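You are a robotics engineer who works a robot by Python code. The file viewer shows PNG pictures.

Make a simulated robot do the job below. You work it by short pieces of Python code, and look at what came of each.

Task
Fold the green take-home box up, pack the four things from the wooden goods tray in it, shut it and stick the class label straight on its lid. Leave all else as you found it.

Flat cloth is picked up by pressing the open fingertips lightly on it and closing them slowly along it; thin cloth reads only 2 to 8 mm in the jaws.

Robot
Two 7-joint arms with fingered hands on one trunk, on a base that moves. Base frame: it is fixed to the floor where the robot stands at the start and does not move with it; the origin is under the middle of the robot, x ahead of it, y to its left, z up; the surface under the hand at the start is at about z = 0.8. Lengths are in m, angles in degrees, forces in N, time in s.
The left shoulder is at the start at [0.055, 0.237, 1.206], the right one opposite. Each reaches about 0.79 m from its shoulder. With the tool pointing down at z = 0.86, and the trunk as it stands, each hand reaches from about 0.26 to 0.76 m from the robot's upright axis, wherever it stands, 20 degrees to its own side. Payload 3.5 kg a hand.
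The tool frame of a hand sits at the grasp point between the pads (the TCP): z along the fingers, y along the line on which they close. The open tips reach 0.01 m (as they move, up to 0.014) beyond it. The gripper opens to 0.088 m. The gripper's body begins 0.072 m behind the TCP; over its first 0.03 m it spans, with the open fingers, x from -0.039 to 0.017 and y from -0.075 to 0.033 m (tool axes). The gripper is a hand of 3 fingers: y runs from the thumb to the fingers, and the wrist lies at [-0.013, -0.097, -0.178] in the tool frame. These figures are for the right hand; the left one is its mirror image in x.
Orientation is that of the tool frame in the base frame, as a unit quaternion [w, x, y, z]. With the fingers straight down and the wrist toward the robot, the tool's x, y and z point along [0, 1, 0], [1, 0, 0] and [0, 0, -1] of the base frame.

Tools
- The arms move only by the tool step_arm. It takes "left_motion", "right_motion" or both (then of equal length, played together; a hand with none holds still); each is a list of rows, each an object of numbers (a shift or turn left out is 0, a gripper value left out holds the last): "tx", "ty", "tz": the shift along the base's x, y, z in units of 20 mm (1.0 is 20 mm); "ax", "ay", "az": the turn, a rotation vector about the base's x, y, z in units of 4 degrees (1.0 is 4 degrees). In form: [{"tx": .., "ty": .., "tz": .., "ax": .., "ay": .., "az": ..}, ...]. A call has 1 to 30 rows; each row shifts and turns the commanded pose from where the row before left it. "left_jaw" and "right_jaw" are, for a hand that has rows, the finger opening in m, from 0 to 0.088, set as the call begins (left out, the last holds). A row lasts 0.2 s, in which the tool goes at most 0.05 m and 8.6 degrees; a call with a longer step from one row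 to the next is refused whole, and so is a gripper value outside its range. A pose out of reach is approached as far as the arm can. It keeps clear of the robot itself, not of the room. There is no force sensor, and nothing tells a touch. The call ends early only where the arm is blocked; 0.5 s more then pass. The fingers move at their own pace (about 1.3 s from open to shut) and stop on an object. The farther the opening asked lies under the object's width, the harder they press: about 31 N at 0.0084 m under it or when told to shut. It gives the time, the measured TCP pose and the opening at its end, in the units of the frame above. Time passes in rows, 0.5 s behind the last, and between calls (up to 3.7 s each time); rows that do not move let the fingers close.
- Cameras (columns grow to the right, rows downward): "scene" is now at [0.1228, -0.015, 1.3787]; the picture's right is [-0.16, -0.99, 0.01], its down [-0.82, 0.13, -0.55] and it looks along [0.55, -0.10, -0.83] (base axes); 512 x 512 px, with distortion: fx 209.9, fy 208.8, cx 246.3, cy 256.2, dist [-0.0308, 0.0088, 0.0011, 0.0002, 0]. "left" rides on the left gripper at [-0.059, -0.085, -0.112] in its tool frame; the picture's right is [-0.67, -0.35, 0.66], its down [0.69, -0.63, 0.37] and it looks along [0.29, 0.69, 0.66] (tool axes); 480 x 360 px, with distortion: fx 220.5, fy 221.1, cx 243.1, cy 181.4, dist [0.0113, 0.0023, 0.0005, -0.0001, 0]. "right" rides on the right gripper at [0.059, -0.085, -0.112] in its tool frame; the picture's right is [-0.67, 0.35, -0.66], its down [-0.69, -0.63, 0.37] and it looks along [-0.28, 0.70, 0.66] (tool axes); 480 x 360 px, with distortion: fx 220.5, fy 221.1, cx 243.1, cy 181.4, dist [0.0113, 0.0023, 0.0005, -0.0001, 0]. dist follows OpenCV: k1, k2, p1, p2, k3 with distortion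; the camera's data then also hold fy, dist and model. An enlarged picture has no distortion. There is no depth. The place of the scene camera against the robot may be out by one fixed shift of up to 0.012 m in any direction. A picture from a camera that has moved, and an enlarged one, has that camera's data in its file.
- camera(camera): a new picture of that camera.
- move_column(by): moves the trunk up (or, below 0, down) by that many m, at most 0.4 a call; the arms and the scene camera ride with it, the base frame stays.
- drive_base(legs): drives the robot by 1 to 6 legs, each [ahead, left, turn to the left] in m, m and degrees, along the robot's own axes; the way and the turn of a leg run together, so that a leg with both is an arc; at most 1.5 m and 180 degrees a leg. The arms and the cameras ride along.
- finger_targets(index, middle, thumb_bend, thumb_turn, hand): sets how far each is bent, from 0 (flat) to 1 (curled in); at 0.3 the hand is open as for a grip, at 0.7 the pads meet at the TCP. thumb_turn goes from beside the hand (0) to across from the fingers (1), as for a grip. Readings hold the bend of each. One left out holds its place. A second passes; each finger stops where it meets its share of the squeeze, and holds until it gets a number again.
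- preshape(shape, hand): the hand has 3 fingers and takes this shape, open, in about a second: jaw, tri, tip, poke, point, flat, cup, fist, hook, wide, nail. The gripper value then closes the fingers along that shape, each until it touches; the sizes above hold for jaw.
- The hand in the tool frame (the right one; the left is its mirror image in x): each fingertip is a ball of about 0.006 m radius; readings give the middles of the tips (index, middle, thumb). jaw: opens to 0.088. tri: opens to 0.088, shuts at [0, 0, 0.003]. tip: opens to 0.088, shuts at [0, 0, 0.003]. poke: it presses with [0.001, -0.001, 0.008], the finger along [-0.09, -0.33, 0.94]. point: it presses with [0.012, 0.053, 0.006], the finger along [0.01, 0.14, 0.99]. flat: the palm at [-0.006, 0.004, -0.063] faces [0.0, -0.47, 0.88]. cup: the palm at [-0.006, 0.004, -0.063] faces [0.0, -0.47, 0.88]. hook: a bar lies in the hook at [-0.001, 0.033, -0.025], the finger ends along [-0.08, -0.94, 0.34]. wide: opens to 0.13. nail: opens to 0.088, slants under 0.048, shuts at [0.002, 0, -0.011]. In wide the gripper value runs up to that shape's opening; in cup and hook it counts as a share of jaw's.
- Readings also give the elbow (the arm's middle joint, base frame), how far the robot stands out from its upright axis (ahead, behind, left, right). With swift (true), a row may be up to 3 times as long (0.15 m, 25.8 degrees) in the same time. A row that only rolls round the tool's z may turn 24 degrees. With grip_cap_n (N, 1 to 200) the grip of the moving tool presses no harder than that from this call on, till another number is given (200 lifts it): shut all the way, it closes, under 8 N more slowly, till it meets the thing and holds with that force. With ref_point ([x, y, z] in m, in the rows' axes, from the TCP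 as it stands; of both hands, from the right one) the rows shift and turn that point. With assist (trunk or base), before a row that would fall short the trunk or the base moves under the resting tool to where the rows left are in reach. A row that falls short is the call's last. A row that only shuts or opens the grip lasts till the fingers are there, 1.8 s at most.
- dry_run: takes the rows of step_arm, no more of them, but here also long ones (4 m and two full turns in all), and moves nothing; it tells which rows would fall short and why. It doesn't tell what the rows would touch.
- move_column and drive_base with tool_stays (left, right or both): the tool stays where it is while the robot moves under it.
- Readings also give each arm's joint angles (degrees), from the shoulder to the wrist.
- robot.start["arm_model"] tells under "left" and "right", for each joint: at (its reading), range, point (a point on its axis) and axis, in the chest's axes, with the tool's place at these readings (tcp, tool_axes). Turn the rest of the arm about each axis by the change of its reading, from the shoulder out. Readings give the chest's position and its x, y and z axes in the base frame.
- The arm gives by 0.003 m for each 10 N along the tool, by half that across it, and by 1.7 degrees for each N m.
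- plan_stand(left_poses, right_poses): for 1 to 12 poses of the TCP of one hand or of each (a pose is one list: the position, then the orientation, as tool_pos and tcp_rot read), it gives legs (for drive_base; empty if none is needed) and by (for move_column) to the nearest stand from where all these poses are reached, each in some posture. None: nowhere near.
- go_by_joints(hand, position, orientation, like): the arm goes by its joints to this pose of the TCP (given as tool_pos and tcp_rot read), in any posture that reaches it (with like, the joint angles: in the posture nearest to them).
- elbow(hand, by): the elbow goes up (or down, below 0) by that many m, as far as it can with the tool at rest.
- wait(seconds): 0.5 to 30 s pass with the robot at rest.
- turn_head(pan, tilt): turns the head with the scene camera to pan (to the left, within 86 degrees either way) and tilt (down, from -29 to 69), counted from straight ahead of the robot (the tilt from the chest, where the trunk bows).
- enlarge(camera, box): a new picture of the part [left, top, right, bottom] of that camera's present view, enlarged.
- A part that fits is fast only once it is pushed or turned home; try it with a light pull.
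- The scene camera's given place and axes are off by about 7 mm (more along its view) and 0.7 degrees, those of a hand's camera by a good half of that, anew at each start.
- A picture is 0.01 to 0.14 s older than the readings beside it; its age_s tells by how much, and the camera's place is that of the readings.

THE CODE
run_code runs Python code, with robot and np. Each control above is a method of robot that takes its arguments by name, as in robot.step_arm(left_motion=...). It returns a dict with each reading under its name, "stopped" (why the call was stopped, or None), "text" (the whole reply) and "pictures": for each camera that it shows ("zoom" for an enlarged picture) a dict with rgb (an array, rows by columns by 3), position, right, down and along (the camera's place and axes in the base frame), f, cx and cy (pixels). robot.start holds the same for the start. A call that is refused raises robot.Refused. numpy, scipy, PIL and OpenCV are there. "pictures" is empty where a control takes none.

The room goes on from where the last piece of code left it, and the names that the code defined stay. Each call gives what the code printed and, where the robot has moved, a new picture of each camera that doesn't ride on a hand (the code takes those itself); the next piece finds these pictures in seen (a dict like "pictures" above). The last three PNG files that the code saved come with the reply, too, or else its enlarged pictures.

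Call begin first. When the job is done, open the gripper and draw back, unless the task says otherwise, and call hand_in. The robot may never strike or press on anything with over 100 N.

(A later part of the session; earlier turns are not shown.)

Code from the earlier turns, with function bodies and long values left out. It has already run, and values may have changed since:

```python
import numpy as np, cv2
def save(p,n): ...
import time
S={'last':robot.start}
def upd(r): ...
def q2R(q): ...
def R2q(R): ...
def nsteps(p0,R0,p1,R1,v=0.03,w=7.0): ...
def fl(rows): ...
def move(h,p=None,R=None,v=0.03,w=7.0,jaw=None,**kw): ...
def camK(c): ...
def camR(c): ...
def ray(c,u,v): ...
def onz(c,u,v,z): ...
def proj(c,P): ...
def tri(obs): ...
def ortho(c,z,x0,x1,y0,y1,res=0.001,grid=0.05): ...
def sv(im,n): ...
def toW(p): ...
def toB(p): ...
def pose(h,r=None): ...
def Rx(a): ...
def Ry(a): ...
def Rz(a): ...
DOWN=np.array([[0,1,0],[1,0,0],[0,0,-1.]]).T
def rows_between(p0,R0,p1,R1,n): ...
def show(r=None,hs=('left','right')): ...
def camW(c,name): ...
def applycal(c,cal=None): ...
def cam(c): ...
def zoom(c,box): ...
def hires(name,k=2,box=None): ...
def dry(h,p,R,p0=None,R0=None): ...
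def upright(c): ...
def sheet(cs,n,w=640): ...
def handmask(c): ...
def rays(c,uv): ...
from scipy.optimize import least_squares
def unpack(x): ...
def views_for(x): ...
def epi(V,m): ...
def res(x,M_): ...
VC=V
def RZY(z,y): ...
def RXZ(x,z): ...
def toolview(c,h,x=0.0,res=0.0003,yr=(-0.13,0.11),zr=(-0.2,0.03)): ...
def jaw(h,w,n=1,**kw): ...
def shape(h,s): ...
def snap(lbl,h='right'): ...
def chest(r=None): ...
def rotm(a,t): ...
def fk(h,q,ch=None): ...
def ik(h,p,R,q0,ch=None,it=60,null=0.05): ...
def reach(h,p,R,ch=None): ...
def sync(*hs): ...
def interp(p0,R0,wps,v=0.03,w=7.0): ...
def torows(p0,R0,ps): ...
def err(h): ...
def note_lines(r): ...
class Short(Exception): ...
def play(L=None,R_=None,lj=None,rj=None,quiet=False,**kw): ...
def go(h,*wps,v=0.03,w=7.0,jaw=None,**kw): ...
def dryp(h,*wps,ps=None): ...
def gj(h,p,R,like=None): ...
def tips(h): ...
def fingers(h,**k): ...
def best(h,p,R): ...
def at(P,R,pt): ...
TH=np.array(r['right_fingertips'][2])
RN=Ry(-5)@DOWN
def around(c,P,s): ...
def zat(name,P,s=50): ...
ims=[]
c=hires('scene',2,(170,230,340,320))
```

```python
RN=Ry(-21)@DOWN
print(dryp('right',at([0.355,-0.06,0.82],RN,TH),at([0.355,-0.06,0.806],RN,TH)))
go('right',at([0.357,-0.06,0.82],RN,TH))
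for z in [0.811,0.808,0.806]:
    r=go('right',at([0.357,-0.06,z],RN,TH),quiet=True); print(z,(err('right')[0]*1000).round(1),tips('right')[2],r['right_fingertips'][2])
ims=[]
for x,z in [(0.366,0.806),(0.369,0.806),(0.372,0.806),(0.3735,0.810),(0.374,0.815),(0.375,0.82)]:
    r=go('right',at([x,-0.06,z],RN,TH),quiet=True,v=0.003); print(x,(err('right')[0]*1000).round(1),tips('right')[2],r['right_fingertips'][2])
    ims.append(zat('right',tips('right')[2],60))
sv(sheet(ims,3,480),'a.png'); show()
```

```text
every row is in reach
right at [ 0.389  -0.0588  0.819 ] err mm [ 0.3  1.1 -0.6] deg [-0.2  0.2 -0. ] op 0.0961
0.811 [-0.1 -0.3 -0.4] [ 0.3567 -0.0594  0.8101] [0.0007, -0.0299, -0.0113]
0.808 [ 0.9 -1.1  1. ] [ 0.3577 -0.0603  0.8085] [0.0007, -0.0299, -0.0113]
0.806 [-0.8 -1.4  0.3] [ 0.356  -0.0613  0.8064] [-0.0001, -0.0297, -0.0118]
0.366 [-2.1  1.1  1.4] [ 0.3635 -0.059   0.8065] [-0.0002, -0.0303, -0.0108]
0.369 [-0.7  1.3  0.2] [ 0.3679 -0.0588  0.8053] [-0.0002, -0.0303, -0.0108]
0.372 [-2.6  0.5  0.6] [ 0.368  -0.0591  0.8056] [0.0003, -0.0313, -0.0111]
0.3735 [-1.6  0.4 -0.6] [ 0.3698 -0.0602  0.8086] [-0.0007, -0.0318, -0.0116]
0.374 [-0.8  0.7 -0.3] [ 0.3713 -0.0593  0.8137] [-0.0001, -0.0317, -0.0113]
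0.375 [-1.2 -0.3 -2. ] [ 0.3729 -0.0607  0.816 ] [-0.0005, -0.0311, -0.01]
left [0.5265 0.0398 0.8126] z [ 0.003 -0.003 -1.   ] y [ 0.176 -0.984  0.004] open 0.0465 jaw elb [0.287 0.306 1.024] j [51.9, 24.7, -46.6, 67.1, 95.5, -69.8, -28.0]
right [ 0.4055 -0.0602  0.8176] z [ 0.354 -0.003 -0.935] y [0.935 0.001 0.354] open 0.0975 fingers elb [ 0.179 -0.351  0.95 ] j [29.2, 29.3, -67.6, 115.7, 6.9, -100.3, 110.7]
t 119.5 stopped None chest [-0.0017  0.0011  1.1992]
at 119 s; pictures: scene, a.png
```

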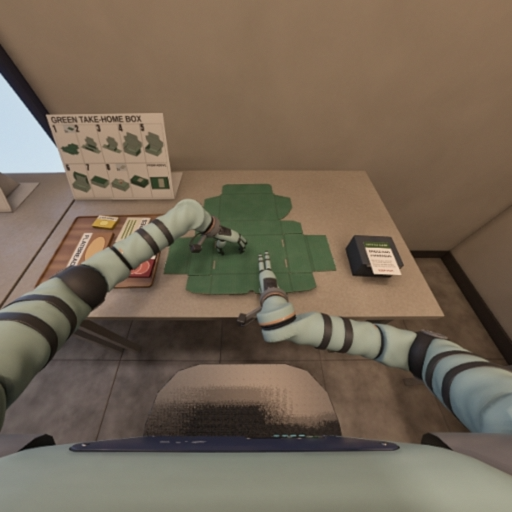

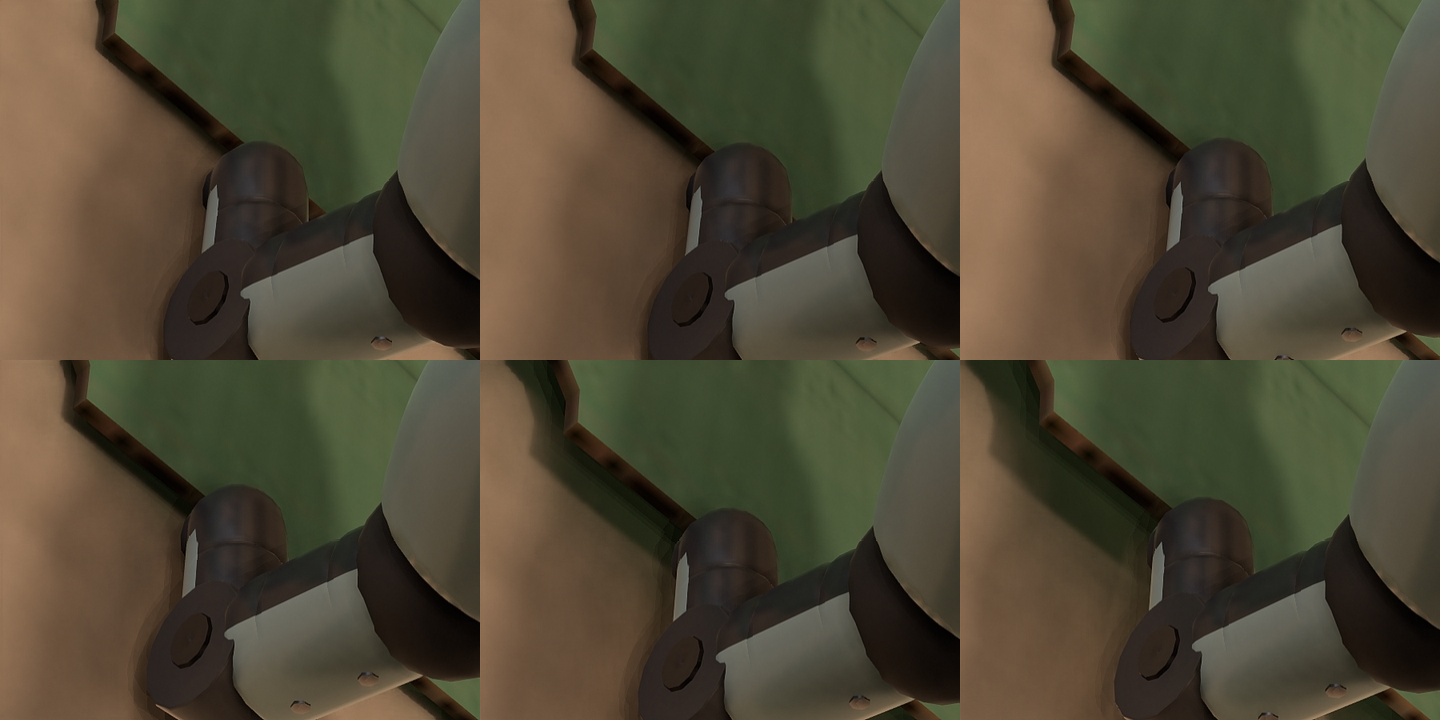

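```python
BX=dict(x=0.5213,y=-0.0232,yaw=0.0,z=0.8012,pitch=0,roll=0,F=0,B=0,eFL=0,eFR=0,eBL=0,eBR=0,sL=0,sR=0,pL=0,pR=0,iL=0,iR=0,lid=0,wL=0,wR=0,tuck=0)
HU,HV=0.0788,0.1232
def child(o,e,n,ang):
    a=np.radians(ang); return o,e*np.cos(a)+n*np.sin(a),n*np.cos(a)-e*np.sin(a)
def panels(b):
    R=Rz(b['yaw'])@Ry(b['pitch'])@Rx(b['roll']); O=np.array([b['x'],b['y'],b['z']]); U,V,N=R.T; P={}; Fr={}
    def add(name,o,e,n,t,poly): P[name]=np.array([o+e*s+t*l for s,l in poly]); Fr[name]=(o,e,n,t)
    add('base',O,U,N,V,[(-HU,-HV),(HU,-HV),(HU,HV),(-HU,HV)])
    for k,(uu,vv) in enumerate([(-.0415,.1172),(.0425,.1172),(-.0415,-.1172),(.0425,-.1172)]):
        add('slot%d'%k,O+U*uu+V*vv,U,N,V,[(-.016,-.0025),(.016,-.0025),(.016,.0025),(-.016,.0025)])
    ear=[(0,0.002),(0.070,0.003),(0.0745,0.007),(0.0745,0.055),(0.049,0.068),(0,0.071)]
    for nm,sg,h in (('F',-1,0.0735),('B',1,0.074)):
        o,e,n=child(O+sg*U*HU,sg*U,N,b[nm])
        add(nm,o,e,n,V,[(0,-.121),(h,-.121)]+([(h,-.011),(h-.008,-.008),(h-.011,0),(h-.008,.008),(h,.011)] if nm=='F' else [])+[(h,.121),(0,.121)])
        for sd,s2 in (('L',1),('R',-1)):
            o2,e2,n2=child(o+s2*V*.121,s2*V,n,b['e'+nm+sd]); add('e'+nm+sd,o2,e2,n2,e,ear)
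        if nm=='B':
            o2,e2,n2=child(o+e*h,e,n,b['lid']); add('lid',o2,e2,n2,V,[(0,-.1128),(.154,-.1128),(.154,.1128),(0,.1128)])
            for sd,s2 in (('L',1),('R',-1)):
                o3,e3,n3=child(o2+s2*V*.1128,s2*V,n2,b['w'+sd]); add('w'+sd,o3,e3,n3,e2,[(l,s) for s,l in [(0.001,0),(0.003,0.010),(0.008,0.021),(0.018,0.032),(0.031,0.042),(0.047,0.052),(0.067,0.0635),(0.126,0.0635),(0.148,0)]])
            o3,e3,n3=child(o2+e2*.154,e2,n2,b['tuck']); add('tuck',o3,e3,n3,V,[(0,-.1075),(.0455,-.1075),(.061,-.101),(.0675,-.0855),(.0675,.0855),(.061,.101),(.0455,.1075),(0,.1075)])
    for sd,s2 in (('L',1),('R',-1)):
        o,e,n=child(O+s2*V*HV,s2*V,N,b['s'+sd]); add('s'+sd,o,e,n,U,[(0,-.0805),(.0745,-.0805),(.0745,.0805),(0,.0805)])
        o,e,n=child(o+e*.0745,e,n,b['p'+sd]); add('p'+sd,o,e,n,U,[(0,-.0765),(.0062,-.0765),(.0062,.0765),(0,.0765)])
        o,e,n=child(o+e*.0062,e,n,b['i'+sd]); add('i'+sd,o,e,n,U,[(0,-.0765),(.0715,-.074),(.0715,-.056),(.0745,-.055),(.0745,-.028),(.0715,-.027),(.0715,.027),(.0745,.028),(.0745,.055),(.0715,.056),(.0715,.074),(0,.0765)])
    return P,Fr
def overlay(c,b=None,col=(255,255,0),only=None,gain=1.0):
    im=np.ascontiguousarray(np.clip(c['rgb']*gain,0,255).astype(np.uint8)); ov=im.copy(); P,_=panels(b or BX)
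    for k,Q in P.items():
        if only and k not in only: continue
        for i in range(len(Q)):
            seg=np.linspace(Q[i],Q[(i+1)%len(Q)],6); uv=proj(c,seg); uv=uv[(abs(uv)<5000).all(1)]
            if len(uv)>1: cv2.polylines(ov,[(uv*16).astype(np.int32)],False,col,1,cv2.LINE_AA,4)
    return cv2.addWeighted(im,0.45,ov,0.55,0)
def fitpts(obs,keys,b=None):
    # obs: (cam, panel, vertex index, u, v)
    b=dict(b or BX); sc=np.array([0.001 if k in 'xyz' else 1.0 for k in keys])
    def f(x):
        bb=dict(b); bb.update({k:b[k]+v for k,v in zip(keys,x*sc)}); P,_=panels(bb)
        return np.concatenate([proj(c,P[pn][i])[0]-[u,v] for c,pn,i,u,v in obs]+[x*0.002])
    s=least_squares(f,np.zeros(len(keys))); b.update({k:float(b[k]+v) for k,v in zip(keys,s.x*sc)}); print({k:round(b[k],4) for k in keys},'res',s.fun[:-len(keys)].round(1)); return b
def look(box=(140,130,370,330),k=2): return hires('scene',k,box)
c=look(); BX.update(x=0.527,yaw=1.5,F=8); sv(overlay(c),'a.png')
```

```text
at 119 s; pictures: a.png
```

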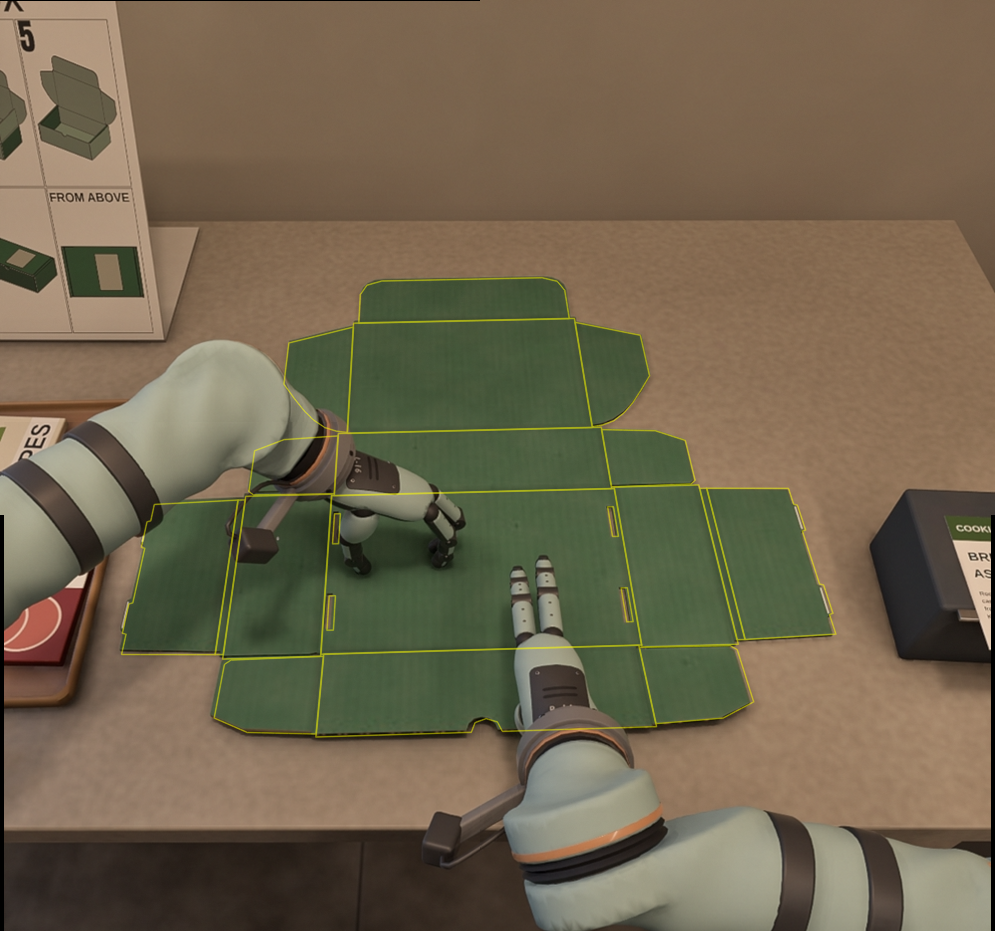

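```python
def arcF(th,r=0.072,off=(-0.0025,0.005),y=-0.06,hx=0.449):
    t=np.radians(th); return np.array([hx-r*np.cos(t)+off[0],y,0.801+r*np.sin(t)+off[1]])
ims=[]
for a,b in [(12,24),(28,40),(44,56)]:
    r=go('right',*[at(arcF(t),RN,TH) for t in range(a,b+1,4)],quiet=True); print(b,(err('right')[0]*1000).round(1),tips('right')[2],r['right_fingertips'][2])
    ims.append(cam('right'))
sv(sheet(ims,3,480),'a.png'); c=look(); BX.update(F=56); sv(overlay(c),'b.png')
```

```text
24 [-2.6 -0.9 -1.1] [ 0.377  -0.0619  0.8315] [-0.0011, -0.0315, -0.0096]
40 [-2.  -1.  -1.1] [ 0.3882 -0.062   0.8485] [-0.0011, -0.0315, -0.0096]
56 [-2.4 -0.6 -0.4] [ 0.4028 -0.0616  0.8626] [-0.0011, -0.0315, -0.0096]
at 123 s; pictures: scene, a.png, b.png
```

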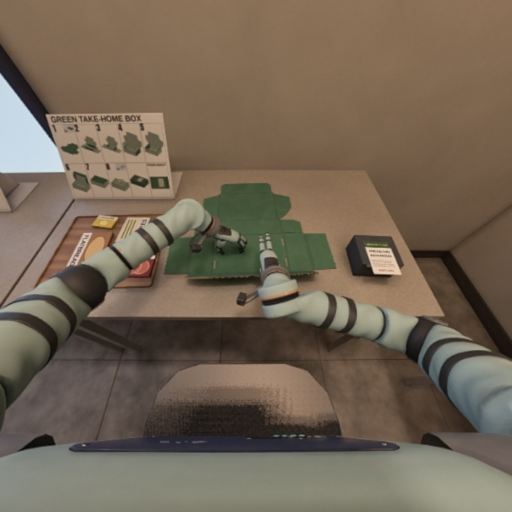

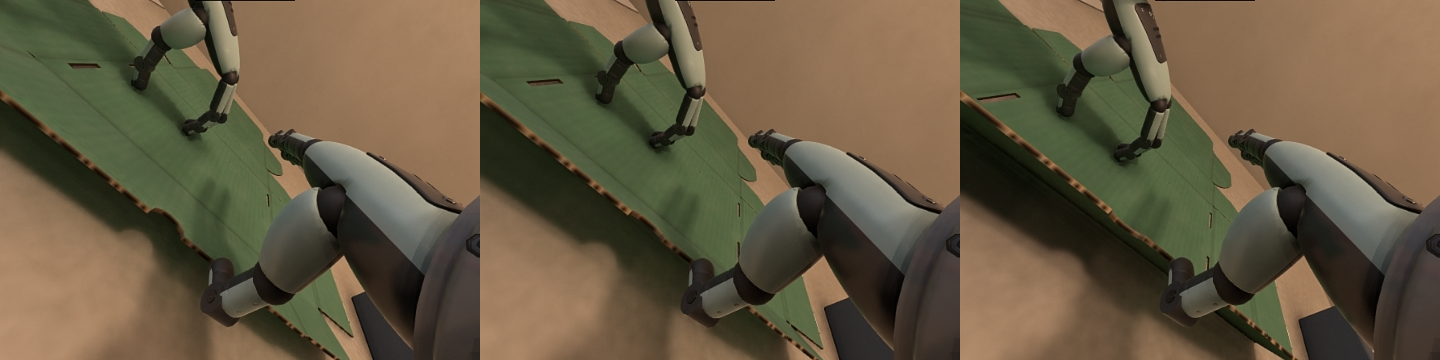

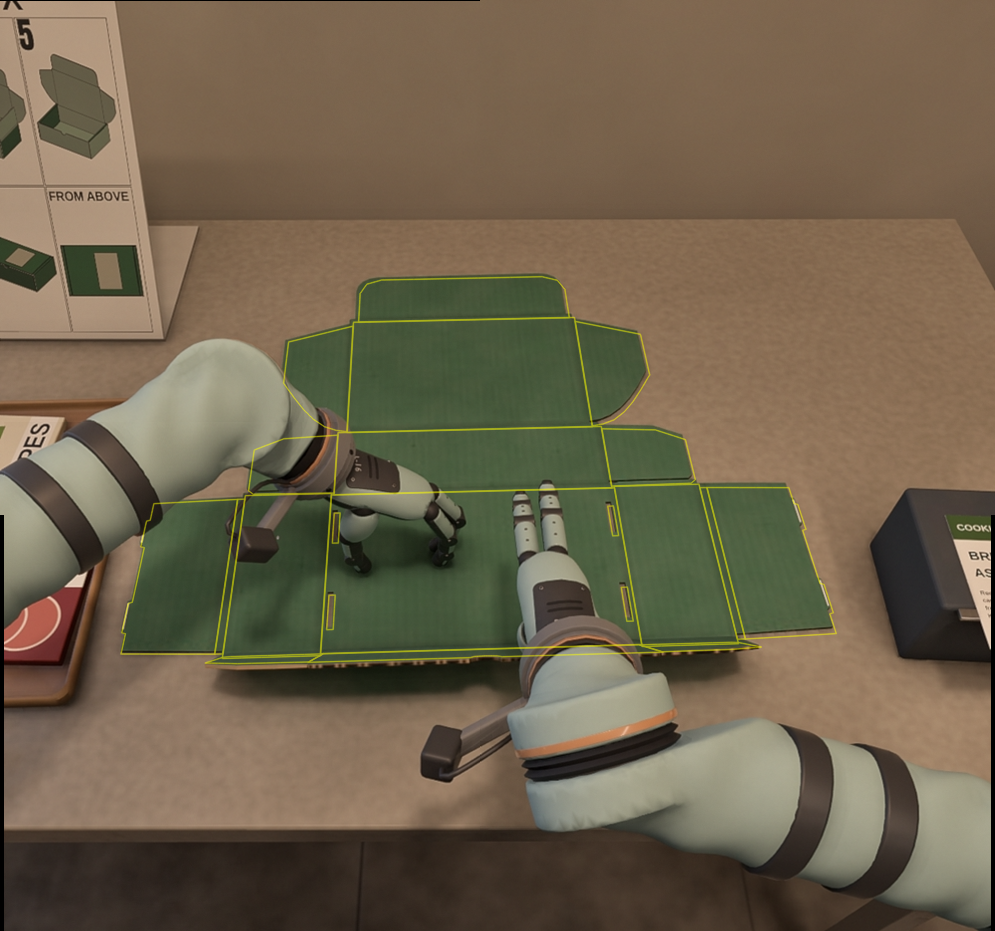

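```python
go('right',at(arcF(56)+[-0.02,0,0.006],RN,TH),at(arcF(56)+[-0.045,-0.01,0.0],RN,TH),v=0.008)
upd(robot.wait(seconds=1))
c=look(); BX.update(x=0.528,yaw=1.9,F=35); sv(overlay(c),'b.png'); cr=hires('right',2); sv(overlay(cr),'a.png')
```

```text
right at [ 0.3931 -0.0702  0.8654] err mm [ 0.1 -0.3  0.2] deg [-0.2  0.  -0. ] op 0.0963
at 126 s; pictures: scene, b.png, a.png
```

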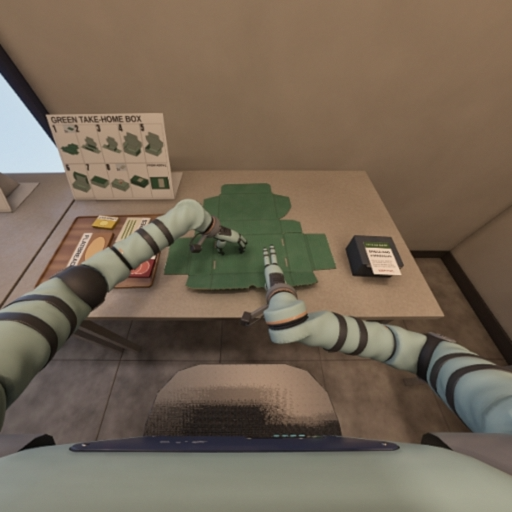

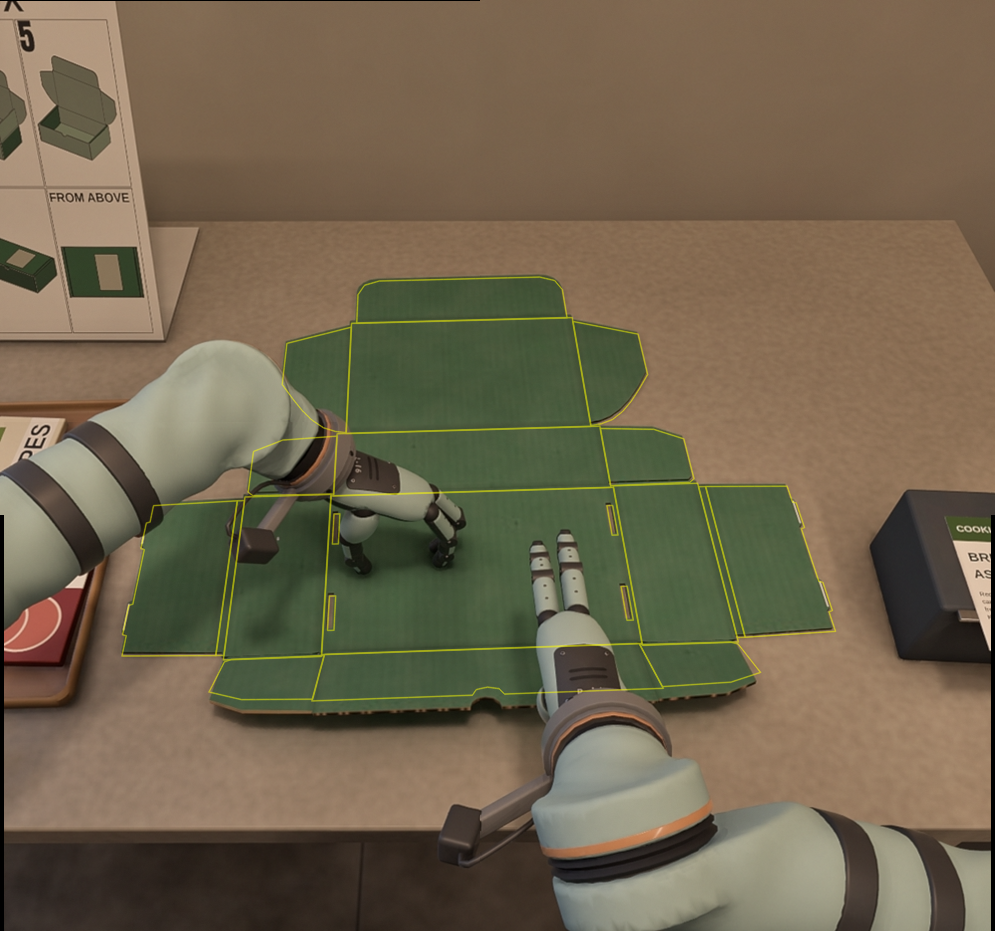

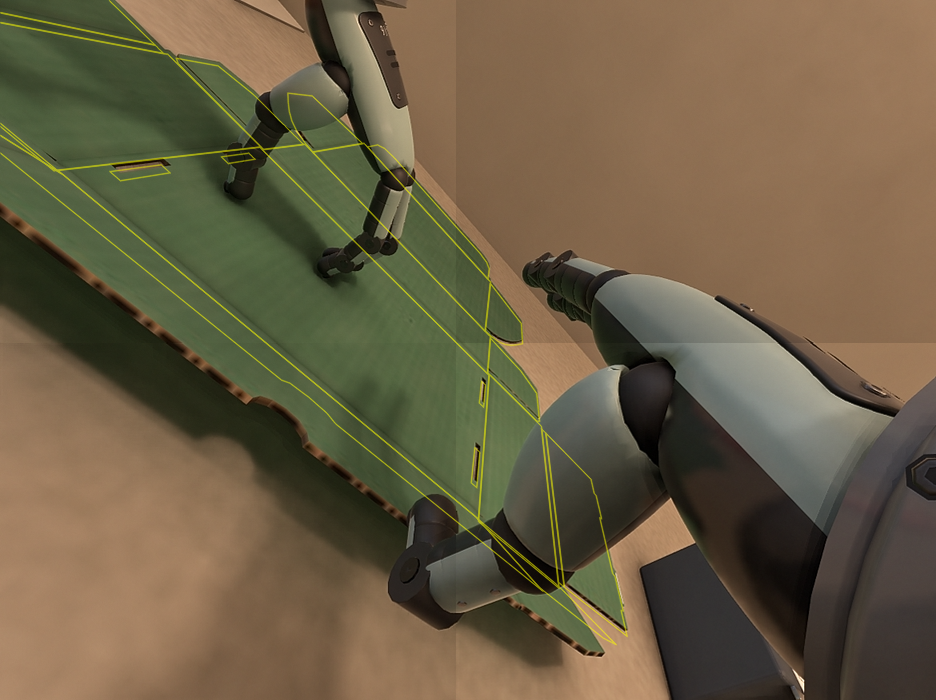

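```python
def onpanel(name,s,l,off,b=None,**ch):
    bb=dict(b or BX); bb.update(ch); o,e,n,t=panels(bb)[1][name]; return o+e*s+t*l+n*off
def foldF(t,r=0.063): return onpanel('F',r,-0.045,-0.0072,F=t)
print(foldF(20),foldF(118))
go('right',at([0.36,-0.066,0.815],RN,TH),at(foldF(20),RN,TH),v=0.01)
go('right',*[at(foldF(t),RN,TH) for t in range(25,119,6)]+[at(foldF(118),RN,TH)])
c=look(); BX.update(F=118); i1=overlay(c)
go('right',*[at(foldF(t),RN,TH) for t in range(112,60,-8)],at([0.37,-0.08,0.88],RN,TH))
upd(robot.wait(seconds=1))
c=look(); BX.update(F=90); sv(np.hstack([i1[380:780,100:880],overlay(c)[380:780,100:880]]),'b.png'); cr=hires('left',2); sv(overlay(cr),'a.png')
```

```text
[ 0.3891 -0.0728  0.816 ] [ 0.4739 -0.07    0.8602]
right at [ 0.4211 -0.072   0.8166] err mm [0.3 0.7 1.1] deg [-0.3  0.2  0.1] op 0.0959
right at [ 0.5041 -0.0694  0.8601] err mm [-1.6  0.5  0.3] deg [-0.2  0.3  0.1] op 0.0968
right at [ 0.4005 -0.0796  0.8802] err mm [-1.3  0.3  0.6] deg [0.1 0.1 0.1] op 0.0963
at 135 s; pictures: scene, b.png, a.png
```

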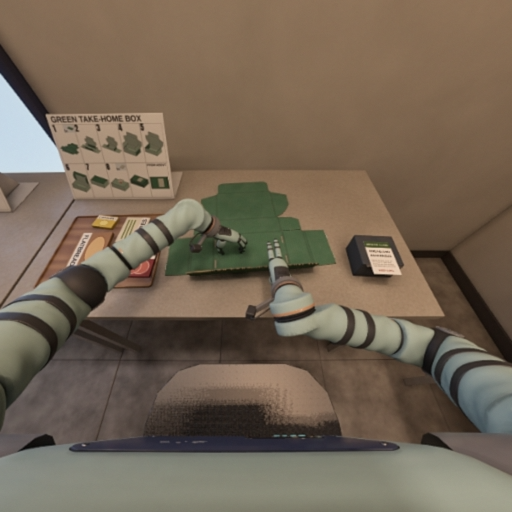

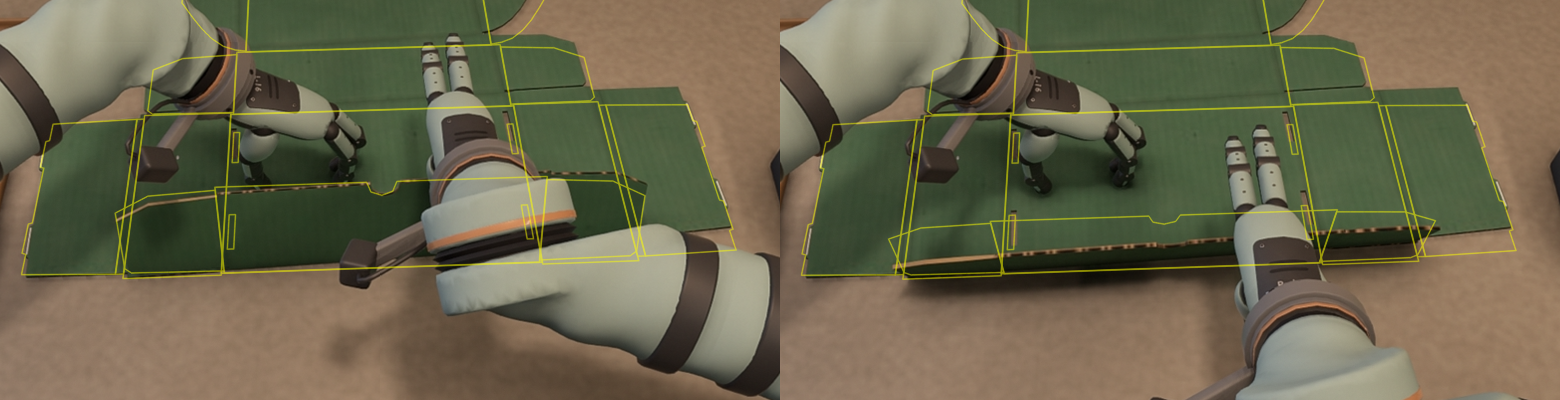

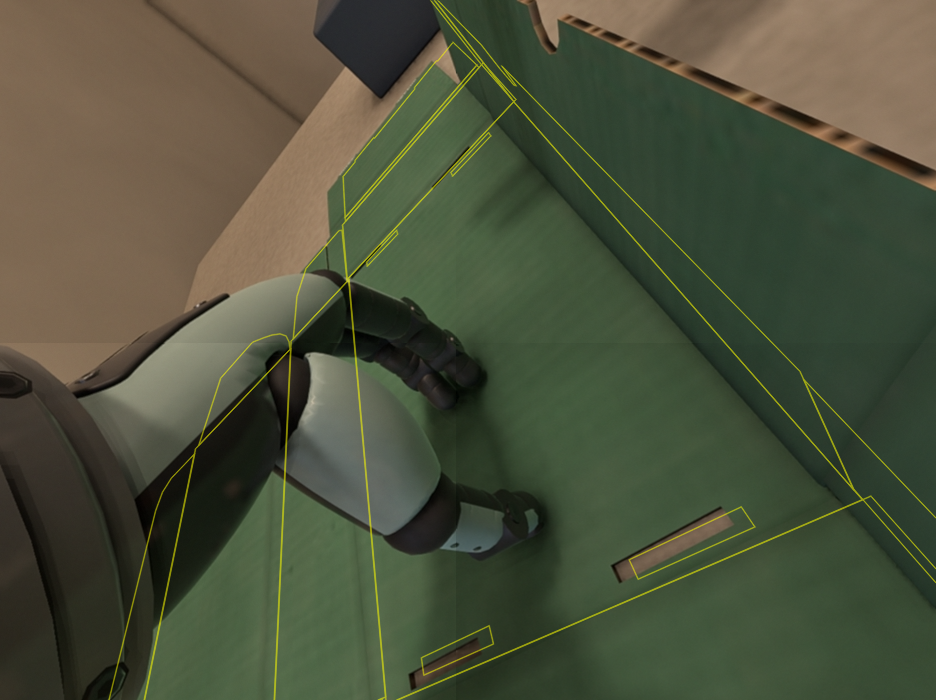

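```python
from scipy import ndimage as ndi
def classes(c):
    im=cv2.GaussianBlur(c['rgb'],(3,3),0.7).astype(np.float32)+1; r,g,b=im[...,0],im[...,1],im[...,2]
    if c['name']=='right': r=r/1.08
    gr=(g-r)/(g+r); sat=(g-b)/(g+b)
    green=(gr>0.055)&(sat>0.07)&(g<135)&(g>18); tan=(gr<-0.045)&(sat>0.045)&(r>40)
    return green,tan
def edgepts(c):
    if '_ep' not in c:
        green,tan=classes(c); green=ndi.binary_opening(green,iterations=1)
        dg=ndi.distance_transform_edt(~green); dt=ndi.distance_transform_edt(~tan)
        c['_ep']=(dg,dt)
    return c['_ep']
def visible(c,Pts,P,Fr,own):
    o=np.array(c['position']); vis=np.ones(len(Pts),bool); D=Pts-o
    for k,Q in P.items():
        if k.startswith('slot'): continue
        po,e,n,t=Fr[k]; den=D@n; den[abs(den)<1e-9]=1e-9; s=((po-o)@n)/den; X=o+D*s[:,None]
        hit=(s>0)&(s<1-0.004/np.linalg.norm(D,axis=1))&(own!=k)
        if hit.any():
            poly=np.stack([(Q-po)@e,(Q-po)@t],1).astype(np.float32)*1000; xy=np.stack([(X-po)@e,(X-po)@t],1)*1000
            for i in np.where(hit)[0]:
                if cv2.pointPolygonTest(poly,(float(xy[i,0]),float(xy[i,1])),False)>0: vis[i]=False
    return vis
def fitbox(cs,keys,b=None,Rs=(14,8,5,3),only=None,prior=1.0):
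    b=dict(b or BX); b0=dict(b); sc=np.array([0.001 if k in ('x','y','z') else 1.0 for k in keys])
    P,Fr=panels(b); idx=[]
    for k,Q in P.items():
        if only and k not in only: continue
        for i in range(len(Q)):
            L=np.linalg.norm(Q[i]-Q[(i+1)%len(Q)])
            if L>0.006:
                n=max(1,int(L/0.006)); idx+=[(k,i,(j+.5)/n) for j in range(n)]
    own=np.array([k for k,_,_ in idx]); tt=np.array([t for _,_,t in idx])[:,None]
    names=list(P.keys()); offs=np.cumsum([0]+[len(P[k]) for k in names]); od=dict(zip(names,offs))
    ia=np.array([od[k]+i for k,i,_ in idx]); ib=np.array([od[k]+(i+1)%len(P[k]) for k,i,_ in idx])
    def samp(bb):
        P,Fr=panels(bb); A=np.vstack([P[k] for k in names]); return A[ia]*(1-tt)+A[ib]*tt,A[ib]-A[ia],P,Fr
    for Rr in Rs:
        X,T,P,Fr=samp(b); obs=[]; cen=np.array([P[k].mean(0) for k in own]); sl=np.array([k.startswith('slot') for k in own])
        for c in cs:
            dg,dt=edgepts(c); H,W=dg.shape; uv=proj(c,X); tv=proj(c,X+T*0.01)-uv; tv/=np.linalg.norm(tv,axis=1)[:,None]+1e-9; nv=np.stack([-tv[:,1],tv[:,0]],1)
            ok=(uv[:,0]>20)&(uv[:,0]<W-20)&(uv[:,1]>20)&(uv[:,1]<H-20)
            ok[ok]=visible(c,X[ok],P,Fr,np.where(sl,'base',own)[ok]); I=np.where(ok)[0]
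            ss=np.arange(-Rr-3,Rr+3.01,0.5); Q=uv[I,None,:]+nv[I,None,:]*ss[None,:,None]
            G=ndi.map_coordinates(dg,[Q[...,1],Q[...,0]],order=1); Tn=ndi.map_coordinates(dt,[Q[...,1],Q[...,0]],order=1)
            d=G-Tn; zc=(d[:,1:]*d[:,:-1]<=0)&(G[:,1:]+Tn[:,1:]<7)&(abs(ss[1:])<=Rr)&(abs(d[:,1:]-d[:,:-1])>0.3)
            cost=np.where(zc,abs(ss[1:]-.25),1e3); j=cost.argmin(1); g=cost.min(1)<1e2
            obs.append((c,I[g],(uv[I]+nv[I]*(ss[1:][j]-.25)[:,None])[g],nv[I][g]))
        def f(x):
            bb=dict(b); bb.update({k:b[k]+v for k,v in zip(keys,x*sc)}); X=samp(bb)[0]
            return np.concatenate([((proj(c,X[I])-tg)*nv).sum(1) for c,I,tg,nv in obs]+[x*0.1*prior])
        s=least_squares(f,np.zeros(len(keys)),loss='cauchy',f_scale=max(1.2,Rr/3),diff_step=None,max_nfev=15); b.update({k:float(b[k]+v) for k,v in zip(keys,s.x*sc)})
    print({k:round(b[k],4 if k in ('x','y','z') else 1) for k in keys},'n',[len(o[1]) for o in obs],'med',np.median(abs(s.fun)).round(2)); return b
BX.update(x=0.533,yaw=3.3,F=72,z=0.8015)
t0=time.time(); BX=fitbox([c,cr],['x','y','yaw','F','eFL','eFR']); print(time.time()-t0)
sv(overlay(c),'b.png'); sv(overlay(cr),'a.png')
```

```text
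{'x': 0.5372, 'y': -0.0225, 'yaw': 4.3, 'F': 68.7, 'eFL': 0.4, 'eFR': -0.5} n [394, 98] med 0.33
0.8534023761749268
at 135 s; pictures: b.png, a.png
```

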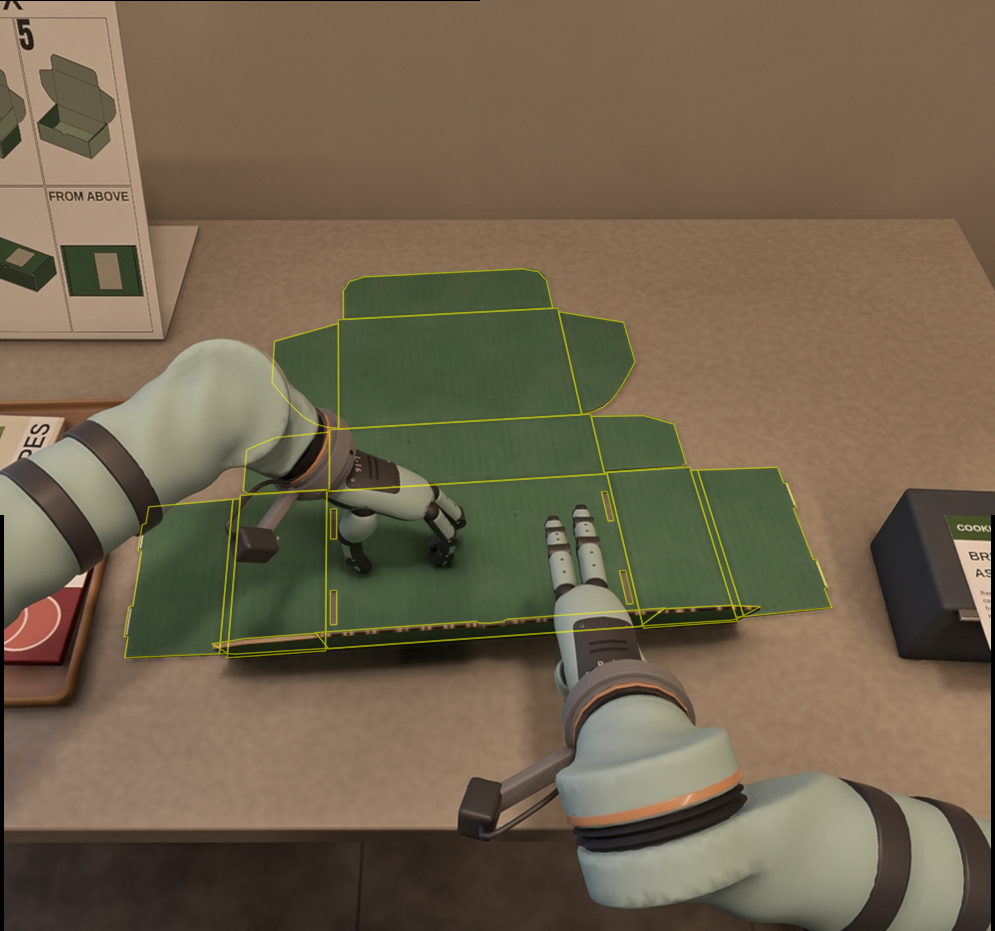

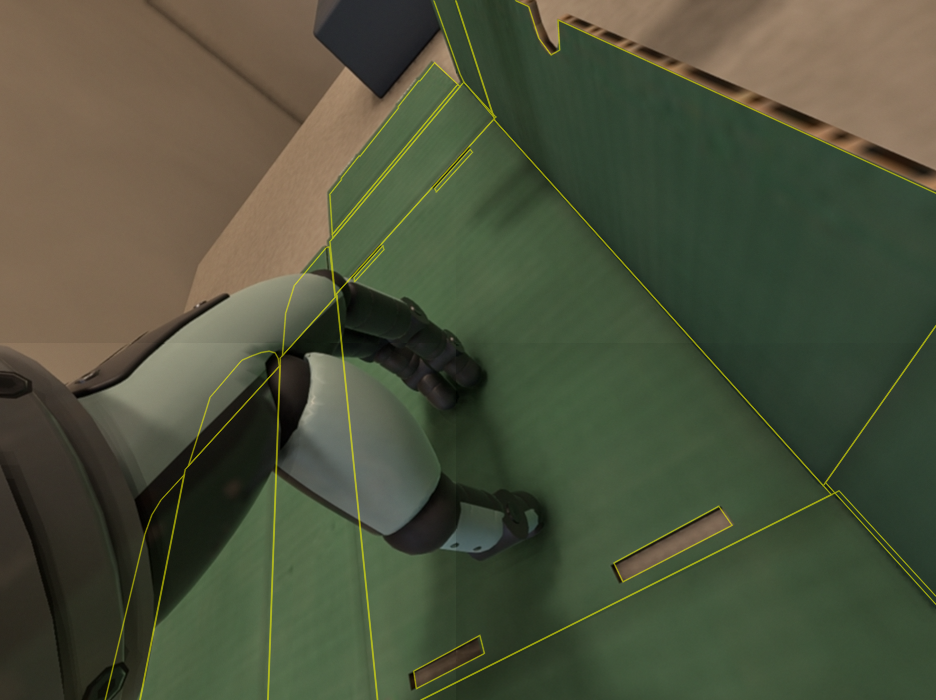

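```python
# hand model (right hand; left = mirror in x): capsules in the tool frame
JT={0.088:dict(i=[(.037,-.032),(.044,-.011),(.049,.002)],m=[(.054,-.036),(.057,-.011),(.050,.003)],t=[(-.034,-.044),(-.045,-.017),(-.050,.001)]),
    0.05:dict(i=[(.035,-.031),(.034,-.009),(.031,.0035)],m=[(.047,-.031),(.041,-.007),(.031,.0035)],t=[(-.034,-.043),(-.036,-.015),(-.031,.0034)]),
    0.03:dict(i=[(.032,-.030),(.027,-.009),(.0213,.0034)],m=[(.042,-.028),(.032,-.005),(.021,.003)],t=[(-.033,-.043),(-.030,-.014),(-.022,.003)]),
    0.0:dict(i=[(.018,-.030),(.011,-.009),(.006,.003)],m=[(.028,-.026),(.017,-.005),(.006,.003)],t=[(-.022,-.043),(-.013,-.015),(-.007,.003)])}
FX=dict(i=[.008,.006,.005],m=[-.011,-.010,-.009],t=[.006,.002,0.0])
def fingerpts(sh):
    if isinstance(sh,dict): return sh
    if isinstance(sh,float):
        ks=sorted(JT); return {f:np.array([[FX[f][j]]+[np.interp(sh,ks,[JT[k][f][j][a] for k in ks]) for a in (0,1)] for j in range(3)]) for f in 'imt'}
    curl=[(-.011,.027,-.025),(-.009,.003,-.025),(-.007,-.003,-.039)]
    D={'thumbnail':dict(i=[(.01,.052,-.042),(.01,.068,-.026),(.0105,.079,-.018)],m=[(-.011,.057,-.04),(-.01,.072,-.021),(-.009,.083,-.009)],t=[(.006,-.036,-.044),(.002,-.047,-.020),(0,-.0295,-.0118)]),
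       'flat':dict(i=[(.01,.052,-.042),(.01,.068,-.026),(.0105,.079,-.018)],m=[(-.011,.057,-.04),(-.01,.072,-.021),(-.009,.083,-.009)],t=[(.025,.010,-.062),(.032,.030,-.052),(.0365,.047,-.040)]),
       'point':dict(i=[(.01,.039,-.032),(.01,.047,-.012),(.011,.053,.002)],m=curl,t=[(.02,-.010,-.05),(.018,.014,-.032),(.016,.028,-.0225)]),
       'poke':dict(i=[(.005,.019,-.029),(.002,.016,-.007),(.0003,.0143,.0057)],m=curl,t=[(.022,.010,-.063),(.026,.026,-.042),(.027,.034,-.0255)])}
    return {k:np.array(v) for k,v in D[sh].items()}
def handspheres(h,sh):
    fp=fingerpts(sh); caps=[]
    base=dict(i=(.009,.025,-.068),m=(-.012,.024,-.066),t=(.008,-.024,-.083)); rad=dict(i=[.008,.007,.006],m=[.008,.007,.006],t=[.014,.008,.006])
    for f in 'imt':
        ch=[np.array(base[f])]+list(fp[f])
        for j in range(3): caps.append((f+str(j),ch[j],ch[j+1],rad[f][j]))
    for xx in (.006,-.012): caps.append(('palm',(xx,-.05,-.10),(xx,.02,-.071),.012))
    caps+=[('flange',(-.013,-.055,-.121),(-.013,-.097,-.178),.036),('wrist',(-.013,-.097,-.178),(-.013,-.097,-.178),.046),('cam',(.066,-.093,-.12),(.066,-.093,-.12),.024),('brk',(.02,-.065,-.115),(.06,-.09,-.125),.011)]
    C=[];Rr=[];N=[]
    for n,a,b,r_ in caps:
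        a=np.array(a,float);b=np.array(b,float); k=max(1,int(np.ceil(np.linalg.norm(b-a)/(r_*0.6))))
        for t in np.linspace(0,1,k+1)[(1 if n[0] in 'imt' and len(n)==2 else 0):]: C.append(a+(b-a)*t); Rr.append(r_); N.append(n)
    C=np.array(C)
    if h=='left': C[:,0]*=-1
    return C,np.array(Rr),np.array(N)
_HS={}
def spheres(h,p,R,sh,q=None,ch=None):
    key=(h,sh) if not isinstance(sh,dict) else None
    if key is None: C,Rr,N=handspheres(h,sh)
    else:
        if key not in _HS: _HS[key]=handspheres(h,sh)
        C,Rr,N=_HS[key]
    C=C@R.T+p
    if q is not None:
        P=fk(h,q,ch)[2]; w=p+R@np.array([-.013 if h=='right' else .013,-.097,-.178]); A=np.linspace(w,P[3],12)
        C=np.vstack([C,A]); Rr=np.concatenate([Rr,[.047]*12]); N=np.concatenate([N,['arm']*12])
    return C,Rr,N
def polydist(C,Q,fr):
    o,e,n,t=fr; X=np.stack([(C-o)@e,(C-o)@t],1); dn=(C-o)@n; V=np.stack([(Q-o)@e,(Q-o)@t],1); W=np.roll(V,-1,0); E=W-V
    D=X[:,None]-V[None]; s=np.clip((D*E).sum(2)/((E*E).sum(1)+1e-12),0,1); d=np.linalg.norm(D-s[...,None]*E,axis=2).min(1)
    cond=((V[:,1]>X[:,None,1])!=(W[:,1]>X[:,None,1]))&(X[:,None,0]<E[:,0]*(X[:,None,1]-V[:,1])/(E[:,1]+1e-12)+V[:,0])
    d[cond.sum(1)%2==1]=0; return np.hypot(d,dn)-0.001
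OBST={'disp':((0.43,-0.475,0.8),(0.555,-0.34,0.89)),'tray':((0.395,0.278,0.8),(0.725,0.65,0.83)),'card':((0.80,0.28,0.8),(1.0,0.7,1.08)),'table':((0.305,-0.52,0.77),(1.0,2,0.8)),'wall':((1.0,-2,0),(2,2,2))}
def clear(sp,b=None,other=None,thr=0.01,skip=()):
    C,Rr,N=sp; out={}
    def rec(k,d):
        for n in set(N[d<thr]):
            if (n,k) not in skip and (n,'*') not in skip: out[(str(n),k)]=round(float(d[N==n].min())*1000,1)
    if b is not None:
        P,Fr=panels(b)
        for k in P:
            if not k.startswith('slot'): rec(k,polydist(C,P[k],Fr[k])-Rr)
    for k,(lo,hi) in OBST.items(): rec(k,np.linalg.norm(np.maximum(0,np.maximum(np.array(lo)-C,C-np.array(hi))),axis=1)-Rr)
    if other is not None: rec('other',(np.linalg.norm(C[:,None]-other[0][None],axis=2)-other[1][None]).min(1)-Rr)
    return out
def drawsp(im,c,sp,col=(0,255,255)):
    for P,r_ in zip(sp[0],sp[1]):
        uv=proj(c,P)[0]; d=(P-c['position'])@c['along']
        if d>0.03 and abs(uv).max()<4000: cv2.circle(im,(int(uv[0]),int(uv[1])),int(r_*c['f']/d),col,1,cv2.LINE_AA)
    return im
c=hires('scene',2,(60,130,460,400)); im=c['rgb'].copy()
drawsp(im,c,spheres('left',*pose('left'),0.047,S['last']['left_joint angles'])); drawsp(im,c,spheres('right',*pose('right'),'thumbnail',S['last']['right_joint angles'])); sv(im,'a.png')
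print([ (k,v['name']) for k,v in enumerate(VC)])
a=VC[9]; b_=VC[16]
sv(np.hstack([a['rgb'][280:620,130:470],b_['rgb'][540:880,1080:1420]]),'b.png')
```

```text
[(0, 'scene'), (1, 'left'), (2, 'left'), (3, 'left'), (4, 'left'), (5, 'left'), (6, 'left'), (7, 'left'), (8, 'left'), (9, 'right'), (10, 'right'), (11, 'right'), (12, 'right'), (13, 'right'), (14, 'right'), (15, 'right'), (16, 'scene'), (17, 'scene'), (18, 'scene')]
at 135 s; pictures: a.png, b.png
```

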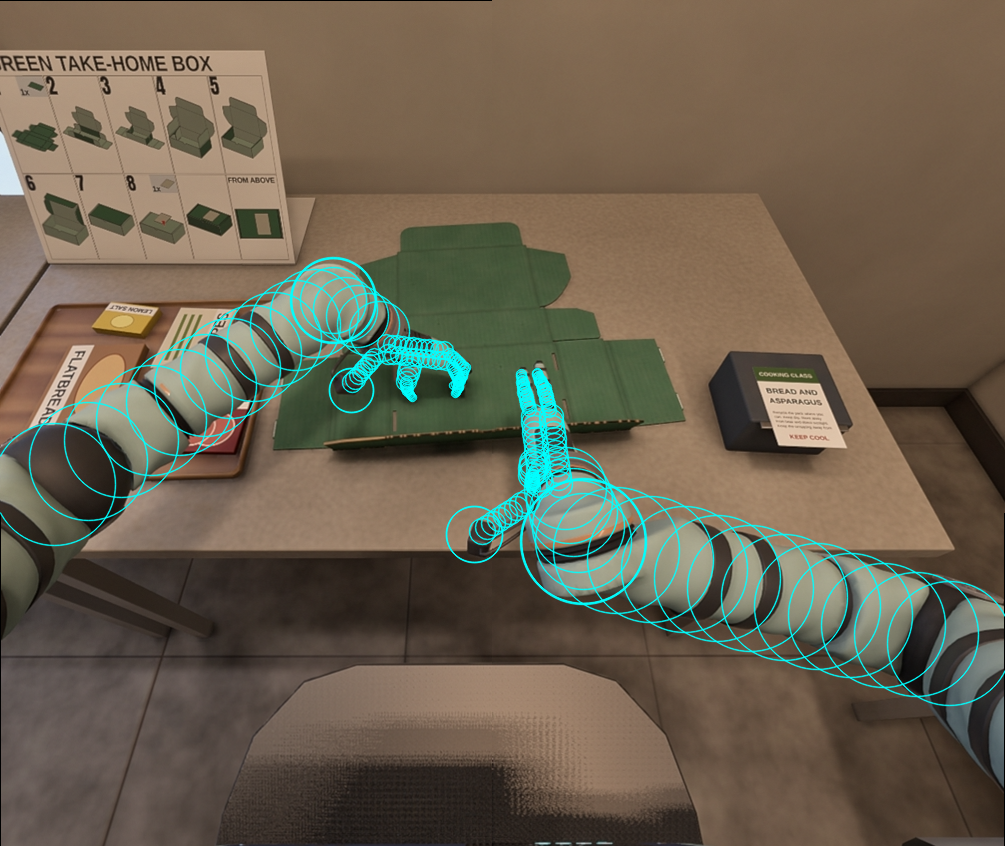

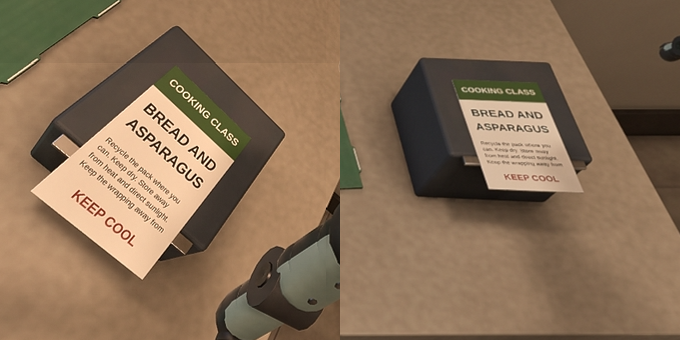

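```python
LAB=[]
for (u,v),(u2,v2) in [((168,66),(452,79)),((250,146),(541,82)),((30,191),(488,190)),((140,279),(583,192)),((177,26),(420,58)),((285,134),(552,63))]:
    P,e=tri([(a,u+130,v+280),(b_,u2+740,v2+540)]); print(P,e[0].round(4)); LAB.append(P)
OBST['disp']=((0.405,-0.465,0.8),(0.555,-0.335,0.895))
def tilted(b,ang):
    # floor rotated up about the back crease, back wall staying flat
    b=dict(b); R=Rz(b['yaw']); H=np.array([b['x'],b['y'],b['z']])+R@[HU,0,0]; O=H+R@Ry(ang)@[-HU,0,0]
    b.update(x=O[0],y=O[1],z=O[2],pitch=ang,B=ang); return b
ch0=chest()
def ikq(h,p,R,ch=None,seed=None):
    q,e,mg=ik(h,np.array(p,float),R,seed if seed is not None else [45,40,-40,90,80,-80,10],ch); return q,e,mg
for bx in (0.46,0.48):
  b0=dict(BX); b0.update(x=bx,y=-0.023,yaw=0); bt=tilted(b0,58)
  for yaw,tl,pt in [(90,0,0),(90,15,0),(75,20,0),(60,25,0),(90,15,15),(105,10,0)]:
    R=Ry(tl)@Rz(yaw)@Ry(pt)@DOWN
    p=np.array([bx+HU+0.045,-0.09,0.812]); q,e,mg=ikq('right',p,R)
    print(bx,yaw,tl,pt,'e',round(e,4),'mg',round(mg),q.round(0),clear(spheres('right',p,R,0.05,q),bt,thr=0.02,skip=[(f+str(j),'*') for f in 'imt' for j in (1,2)]))
```

```text
[ 0.5106 -0.3644  0.8823] 0.0016
[ 0.5071 -0.4444  0.8807] 0.0024
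[ 0.4027 -0.361   0.8757] 0.0006
[ 0.3975 -0.4346  0.8795] 0.0001
[ 0.5445 -0.3489  0.8739] 0.0
[ 0.5317 -0.4629  0.8816] 0.0004
0.46 90 0 0 e 0.0 mg 22 [ 65.  12. -23.  24.  97. -87. -62.] {('arm', 'F'): 14.2, ('arm', 'eFR'): -16.7}
0.46 90 15 0 e 0.0352 mg 25 [ 64.  14. -30.  27. 108. -97. -47.] {('arm', 'eFR'): -12.1}
0.46 75 20 0 e 0.0299 mg 19 [ 66.  12. -23.  21.  98. -95. -36.] {('arm', 'F'): 18.2, ('arm', 'eFR'): -9.5}
0.46 60 25 0 e 0.0226 mg 19 [ 67.  11. -25.  21.  94. -90. -21.] {('arm', 'F'): 13.9, ('arm', 'eFR'): -9.2, ('m0', 'B'): 19.4, ('m0', 'lid'): 15.6, ('m0', 'table'): 18.1}
0.46 90 15 15 e 0.0413 mg 21 [  69.   10.  -29.   23.   93. -102.  -41.] {('arm', 'F'): 4.3, ('arm', 'eFR'): 0.6, ('m0', 'B'): 15.8, ('m0', 'lid'): 19.4, ('m0', 'table'): 18.3}
0.46 105 10 0 e 0.0462 mg 0 [  75.    8.  -18.    2.   99. -102.  -72.] {('arm', 'F'): 19.6, ('arm', 'eFR'): 8.1}
0.48 90 0 0 e 0.0149 mg 0 [ 75.   8. -17.   2.  94. -82. -75.] {('arm', 'F'): 11.4, ('arm', 'eFR'): -4.8}
0.48 90 15 0 e 0.053 mg 24 [ 65.  13. -26.  26. 105. -99. -47.] {('arm', 'F'): 19.1, ('arm', 'eFR'): -11.7}
0.48 75 20 0 e 0.047 mg 19 [ 67.  12. -24.  21.  99. -94. -36.] {('arm', 'F'): 16.7, ('arm', 'eFR'): -12.1}
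0.48 60 25 0 e 0.0399 mg 19 [ 67.  12. -27.  21.  95. -89. -21.] {('arm', 'F'): 12.9, ('arm', 'eFR'): -11.6, ('m0', 'B'): 19.4, ('m0', 'lid'): 15.6, ('m0', 'table'): 18.1}
0.48 90 15 15 e 0.0583 mg 20 [  70.   10.  -30.   22.   93. -101.  -42.] {('arm', 'F'): 2.7, ('arm', 'eFR'): 2.1, ('m0', 'B'): 15.8, ('m0', 'lid'): 19.4, ('m0', 'table'): 18.3}
0.48 105 10 0 e 0.0627 mg 0 [  76.    8.  -19.    2.   99. -101.  -72.] {('arm', 'F'): 18.1, ('arm', 'eFR'): 7.7}
at 135 s; pictures: none, as the robot has not moved
```

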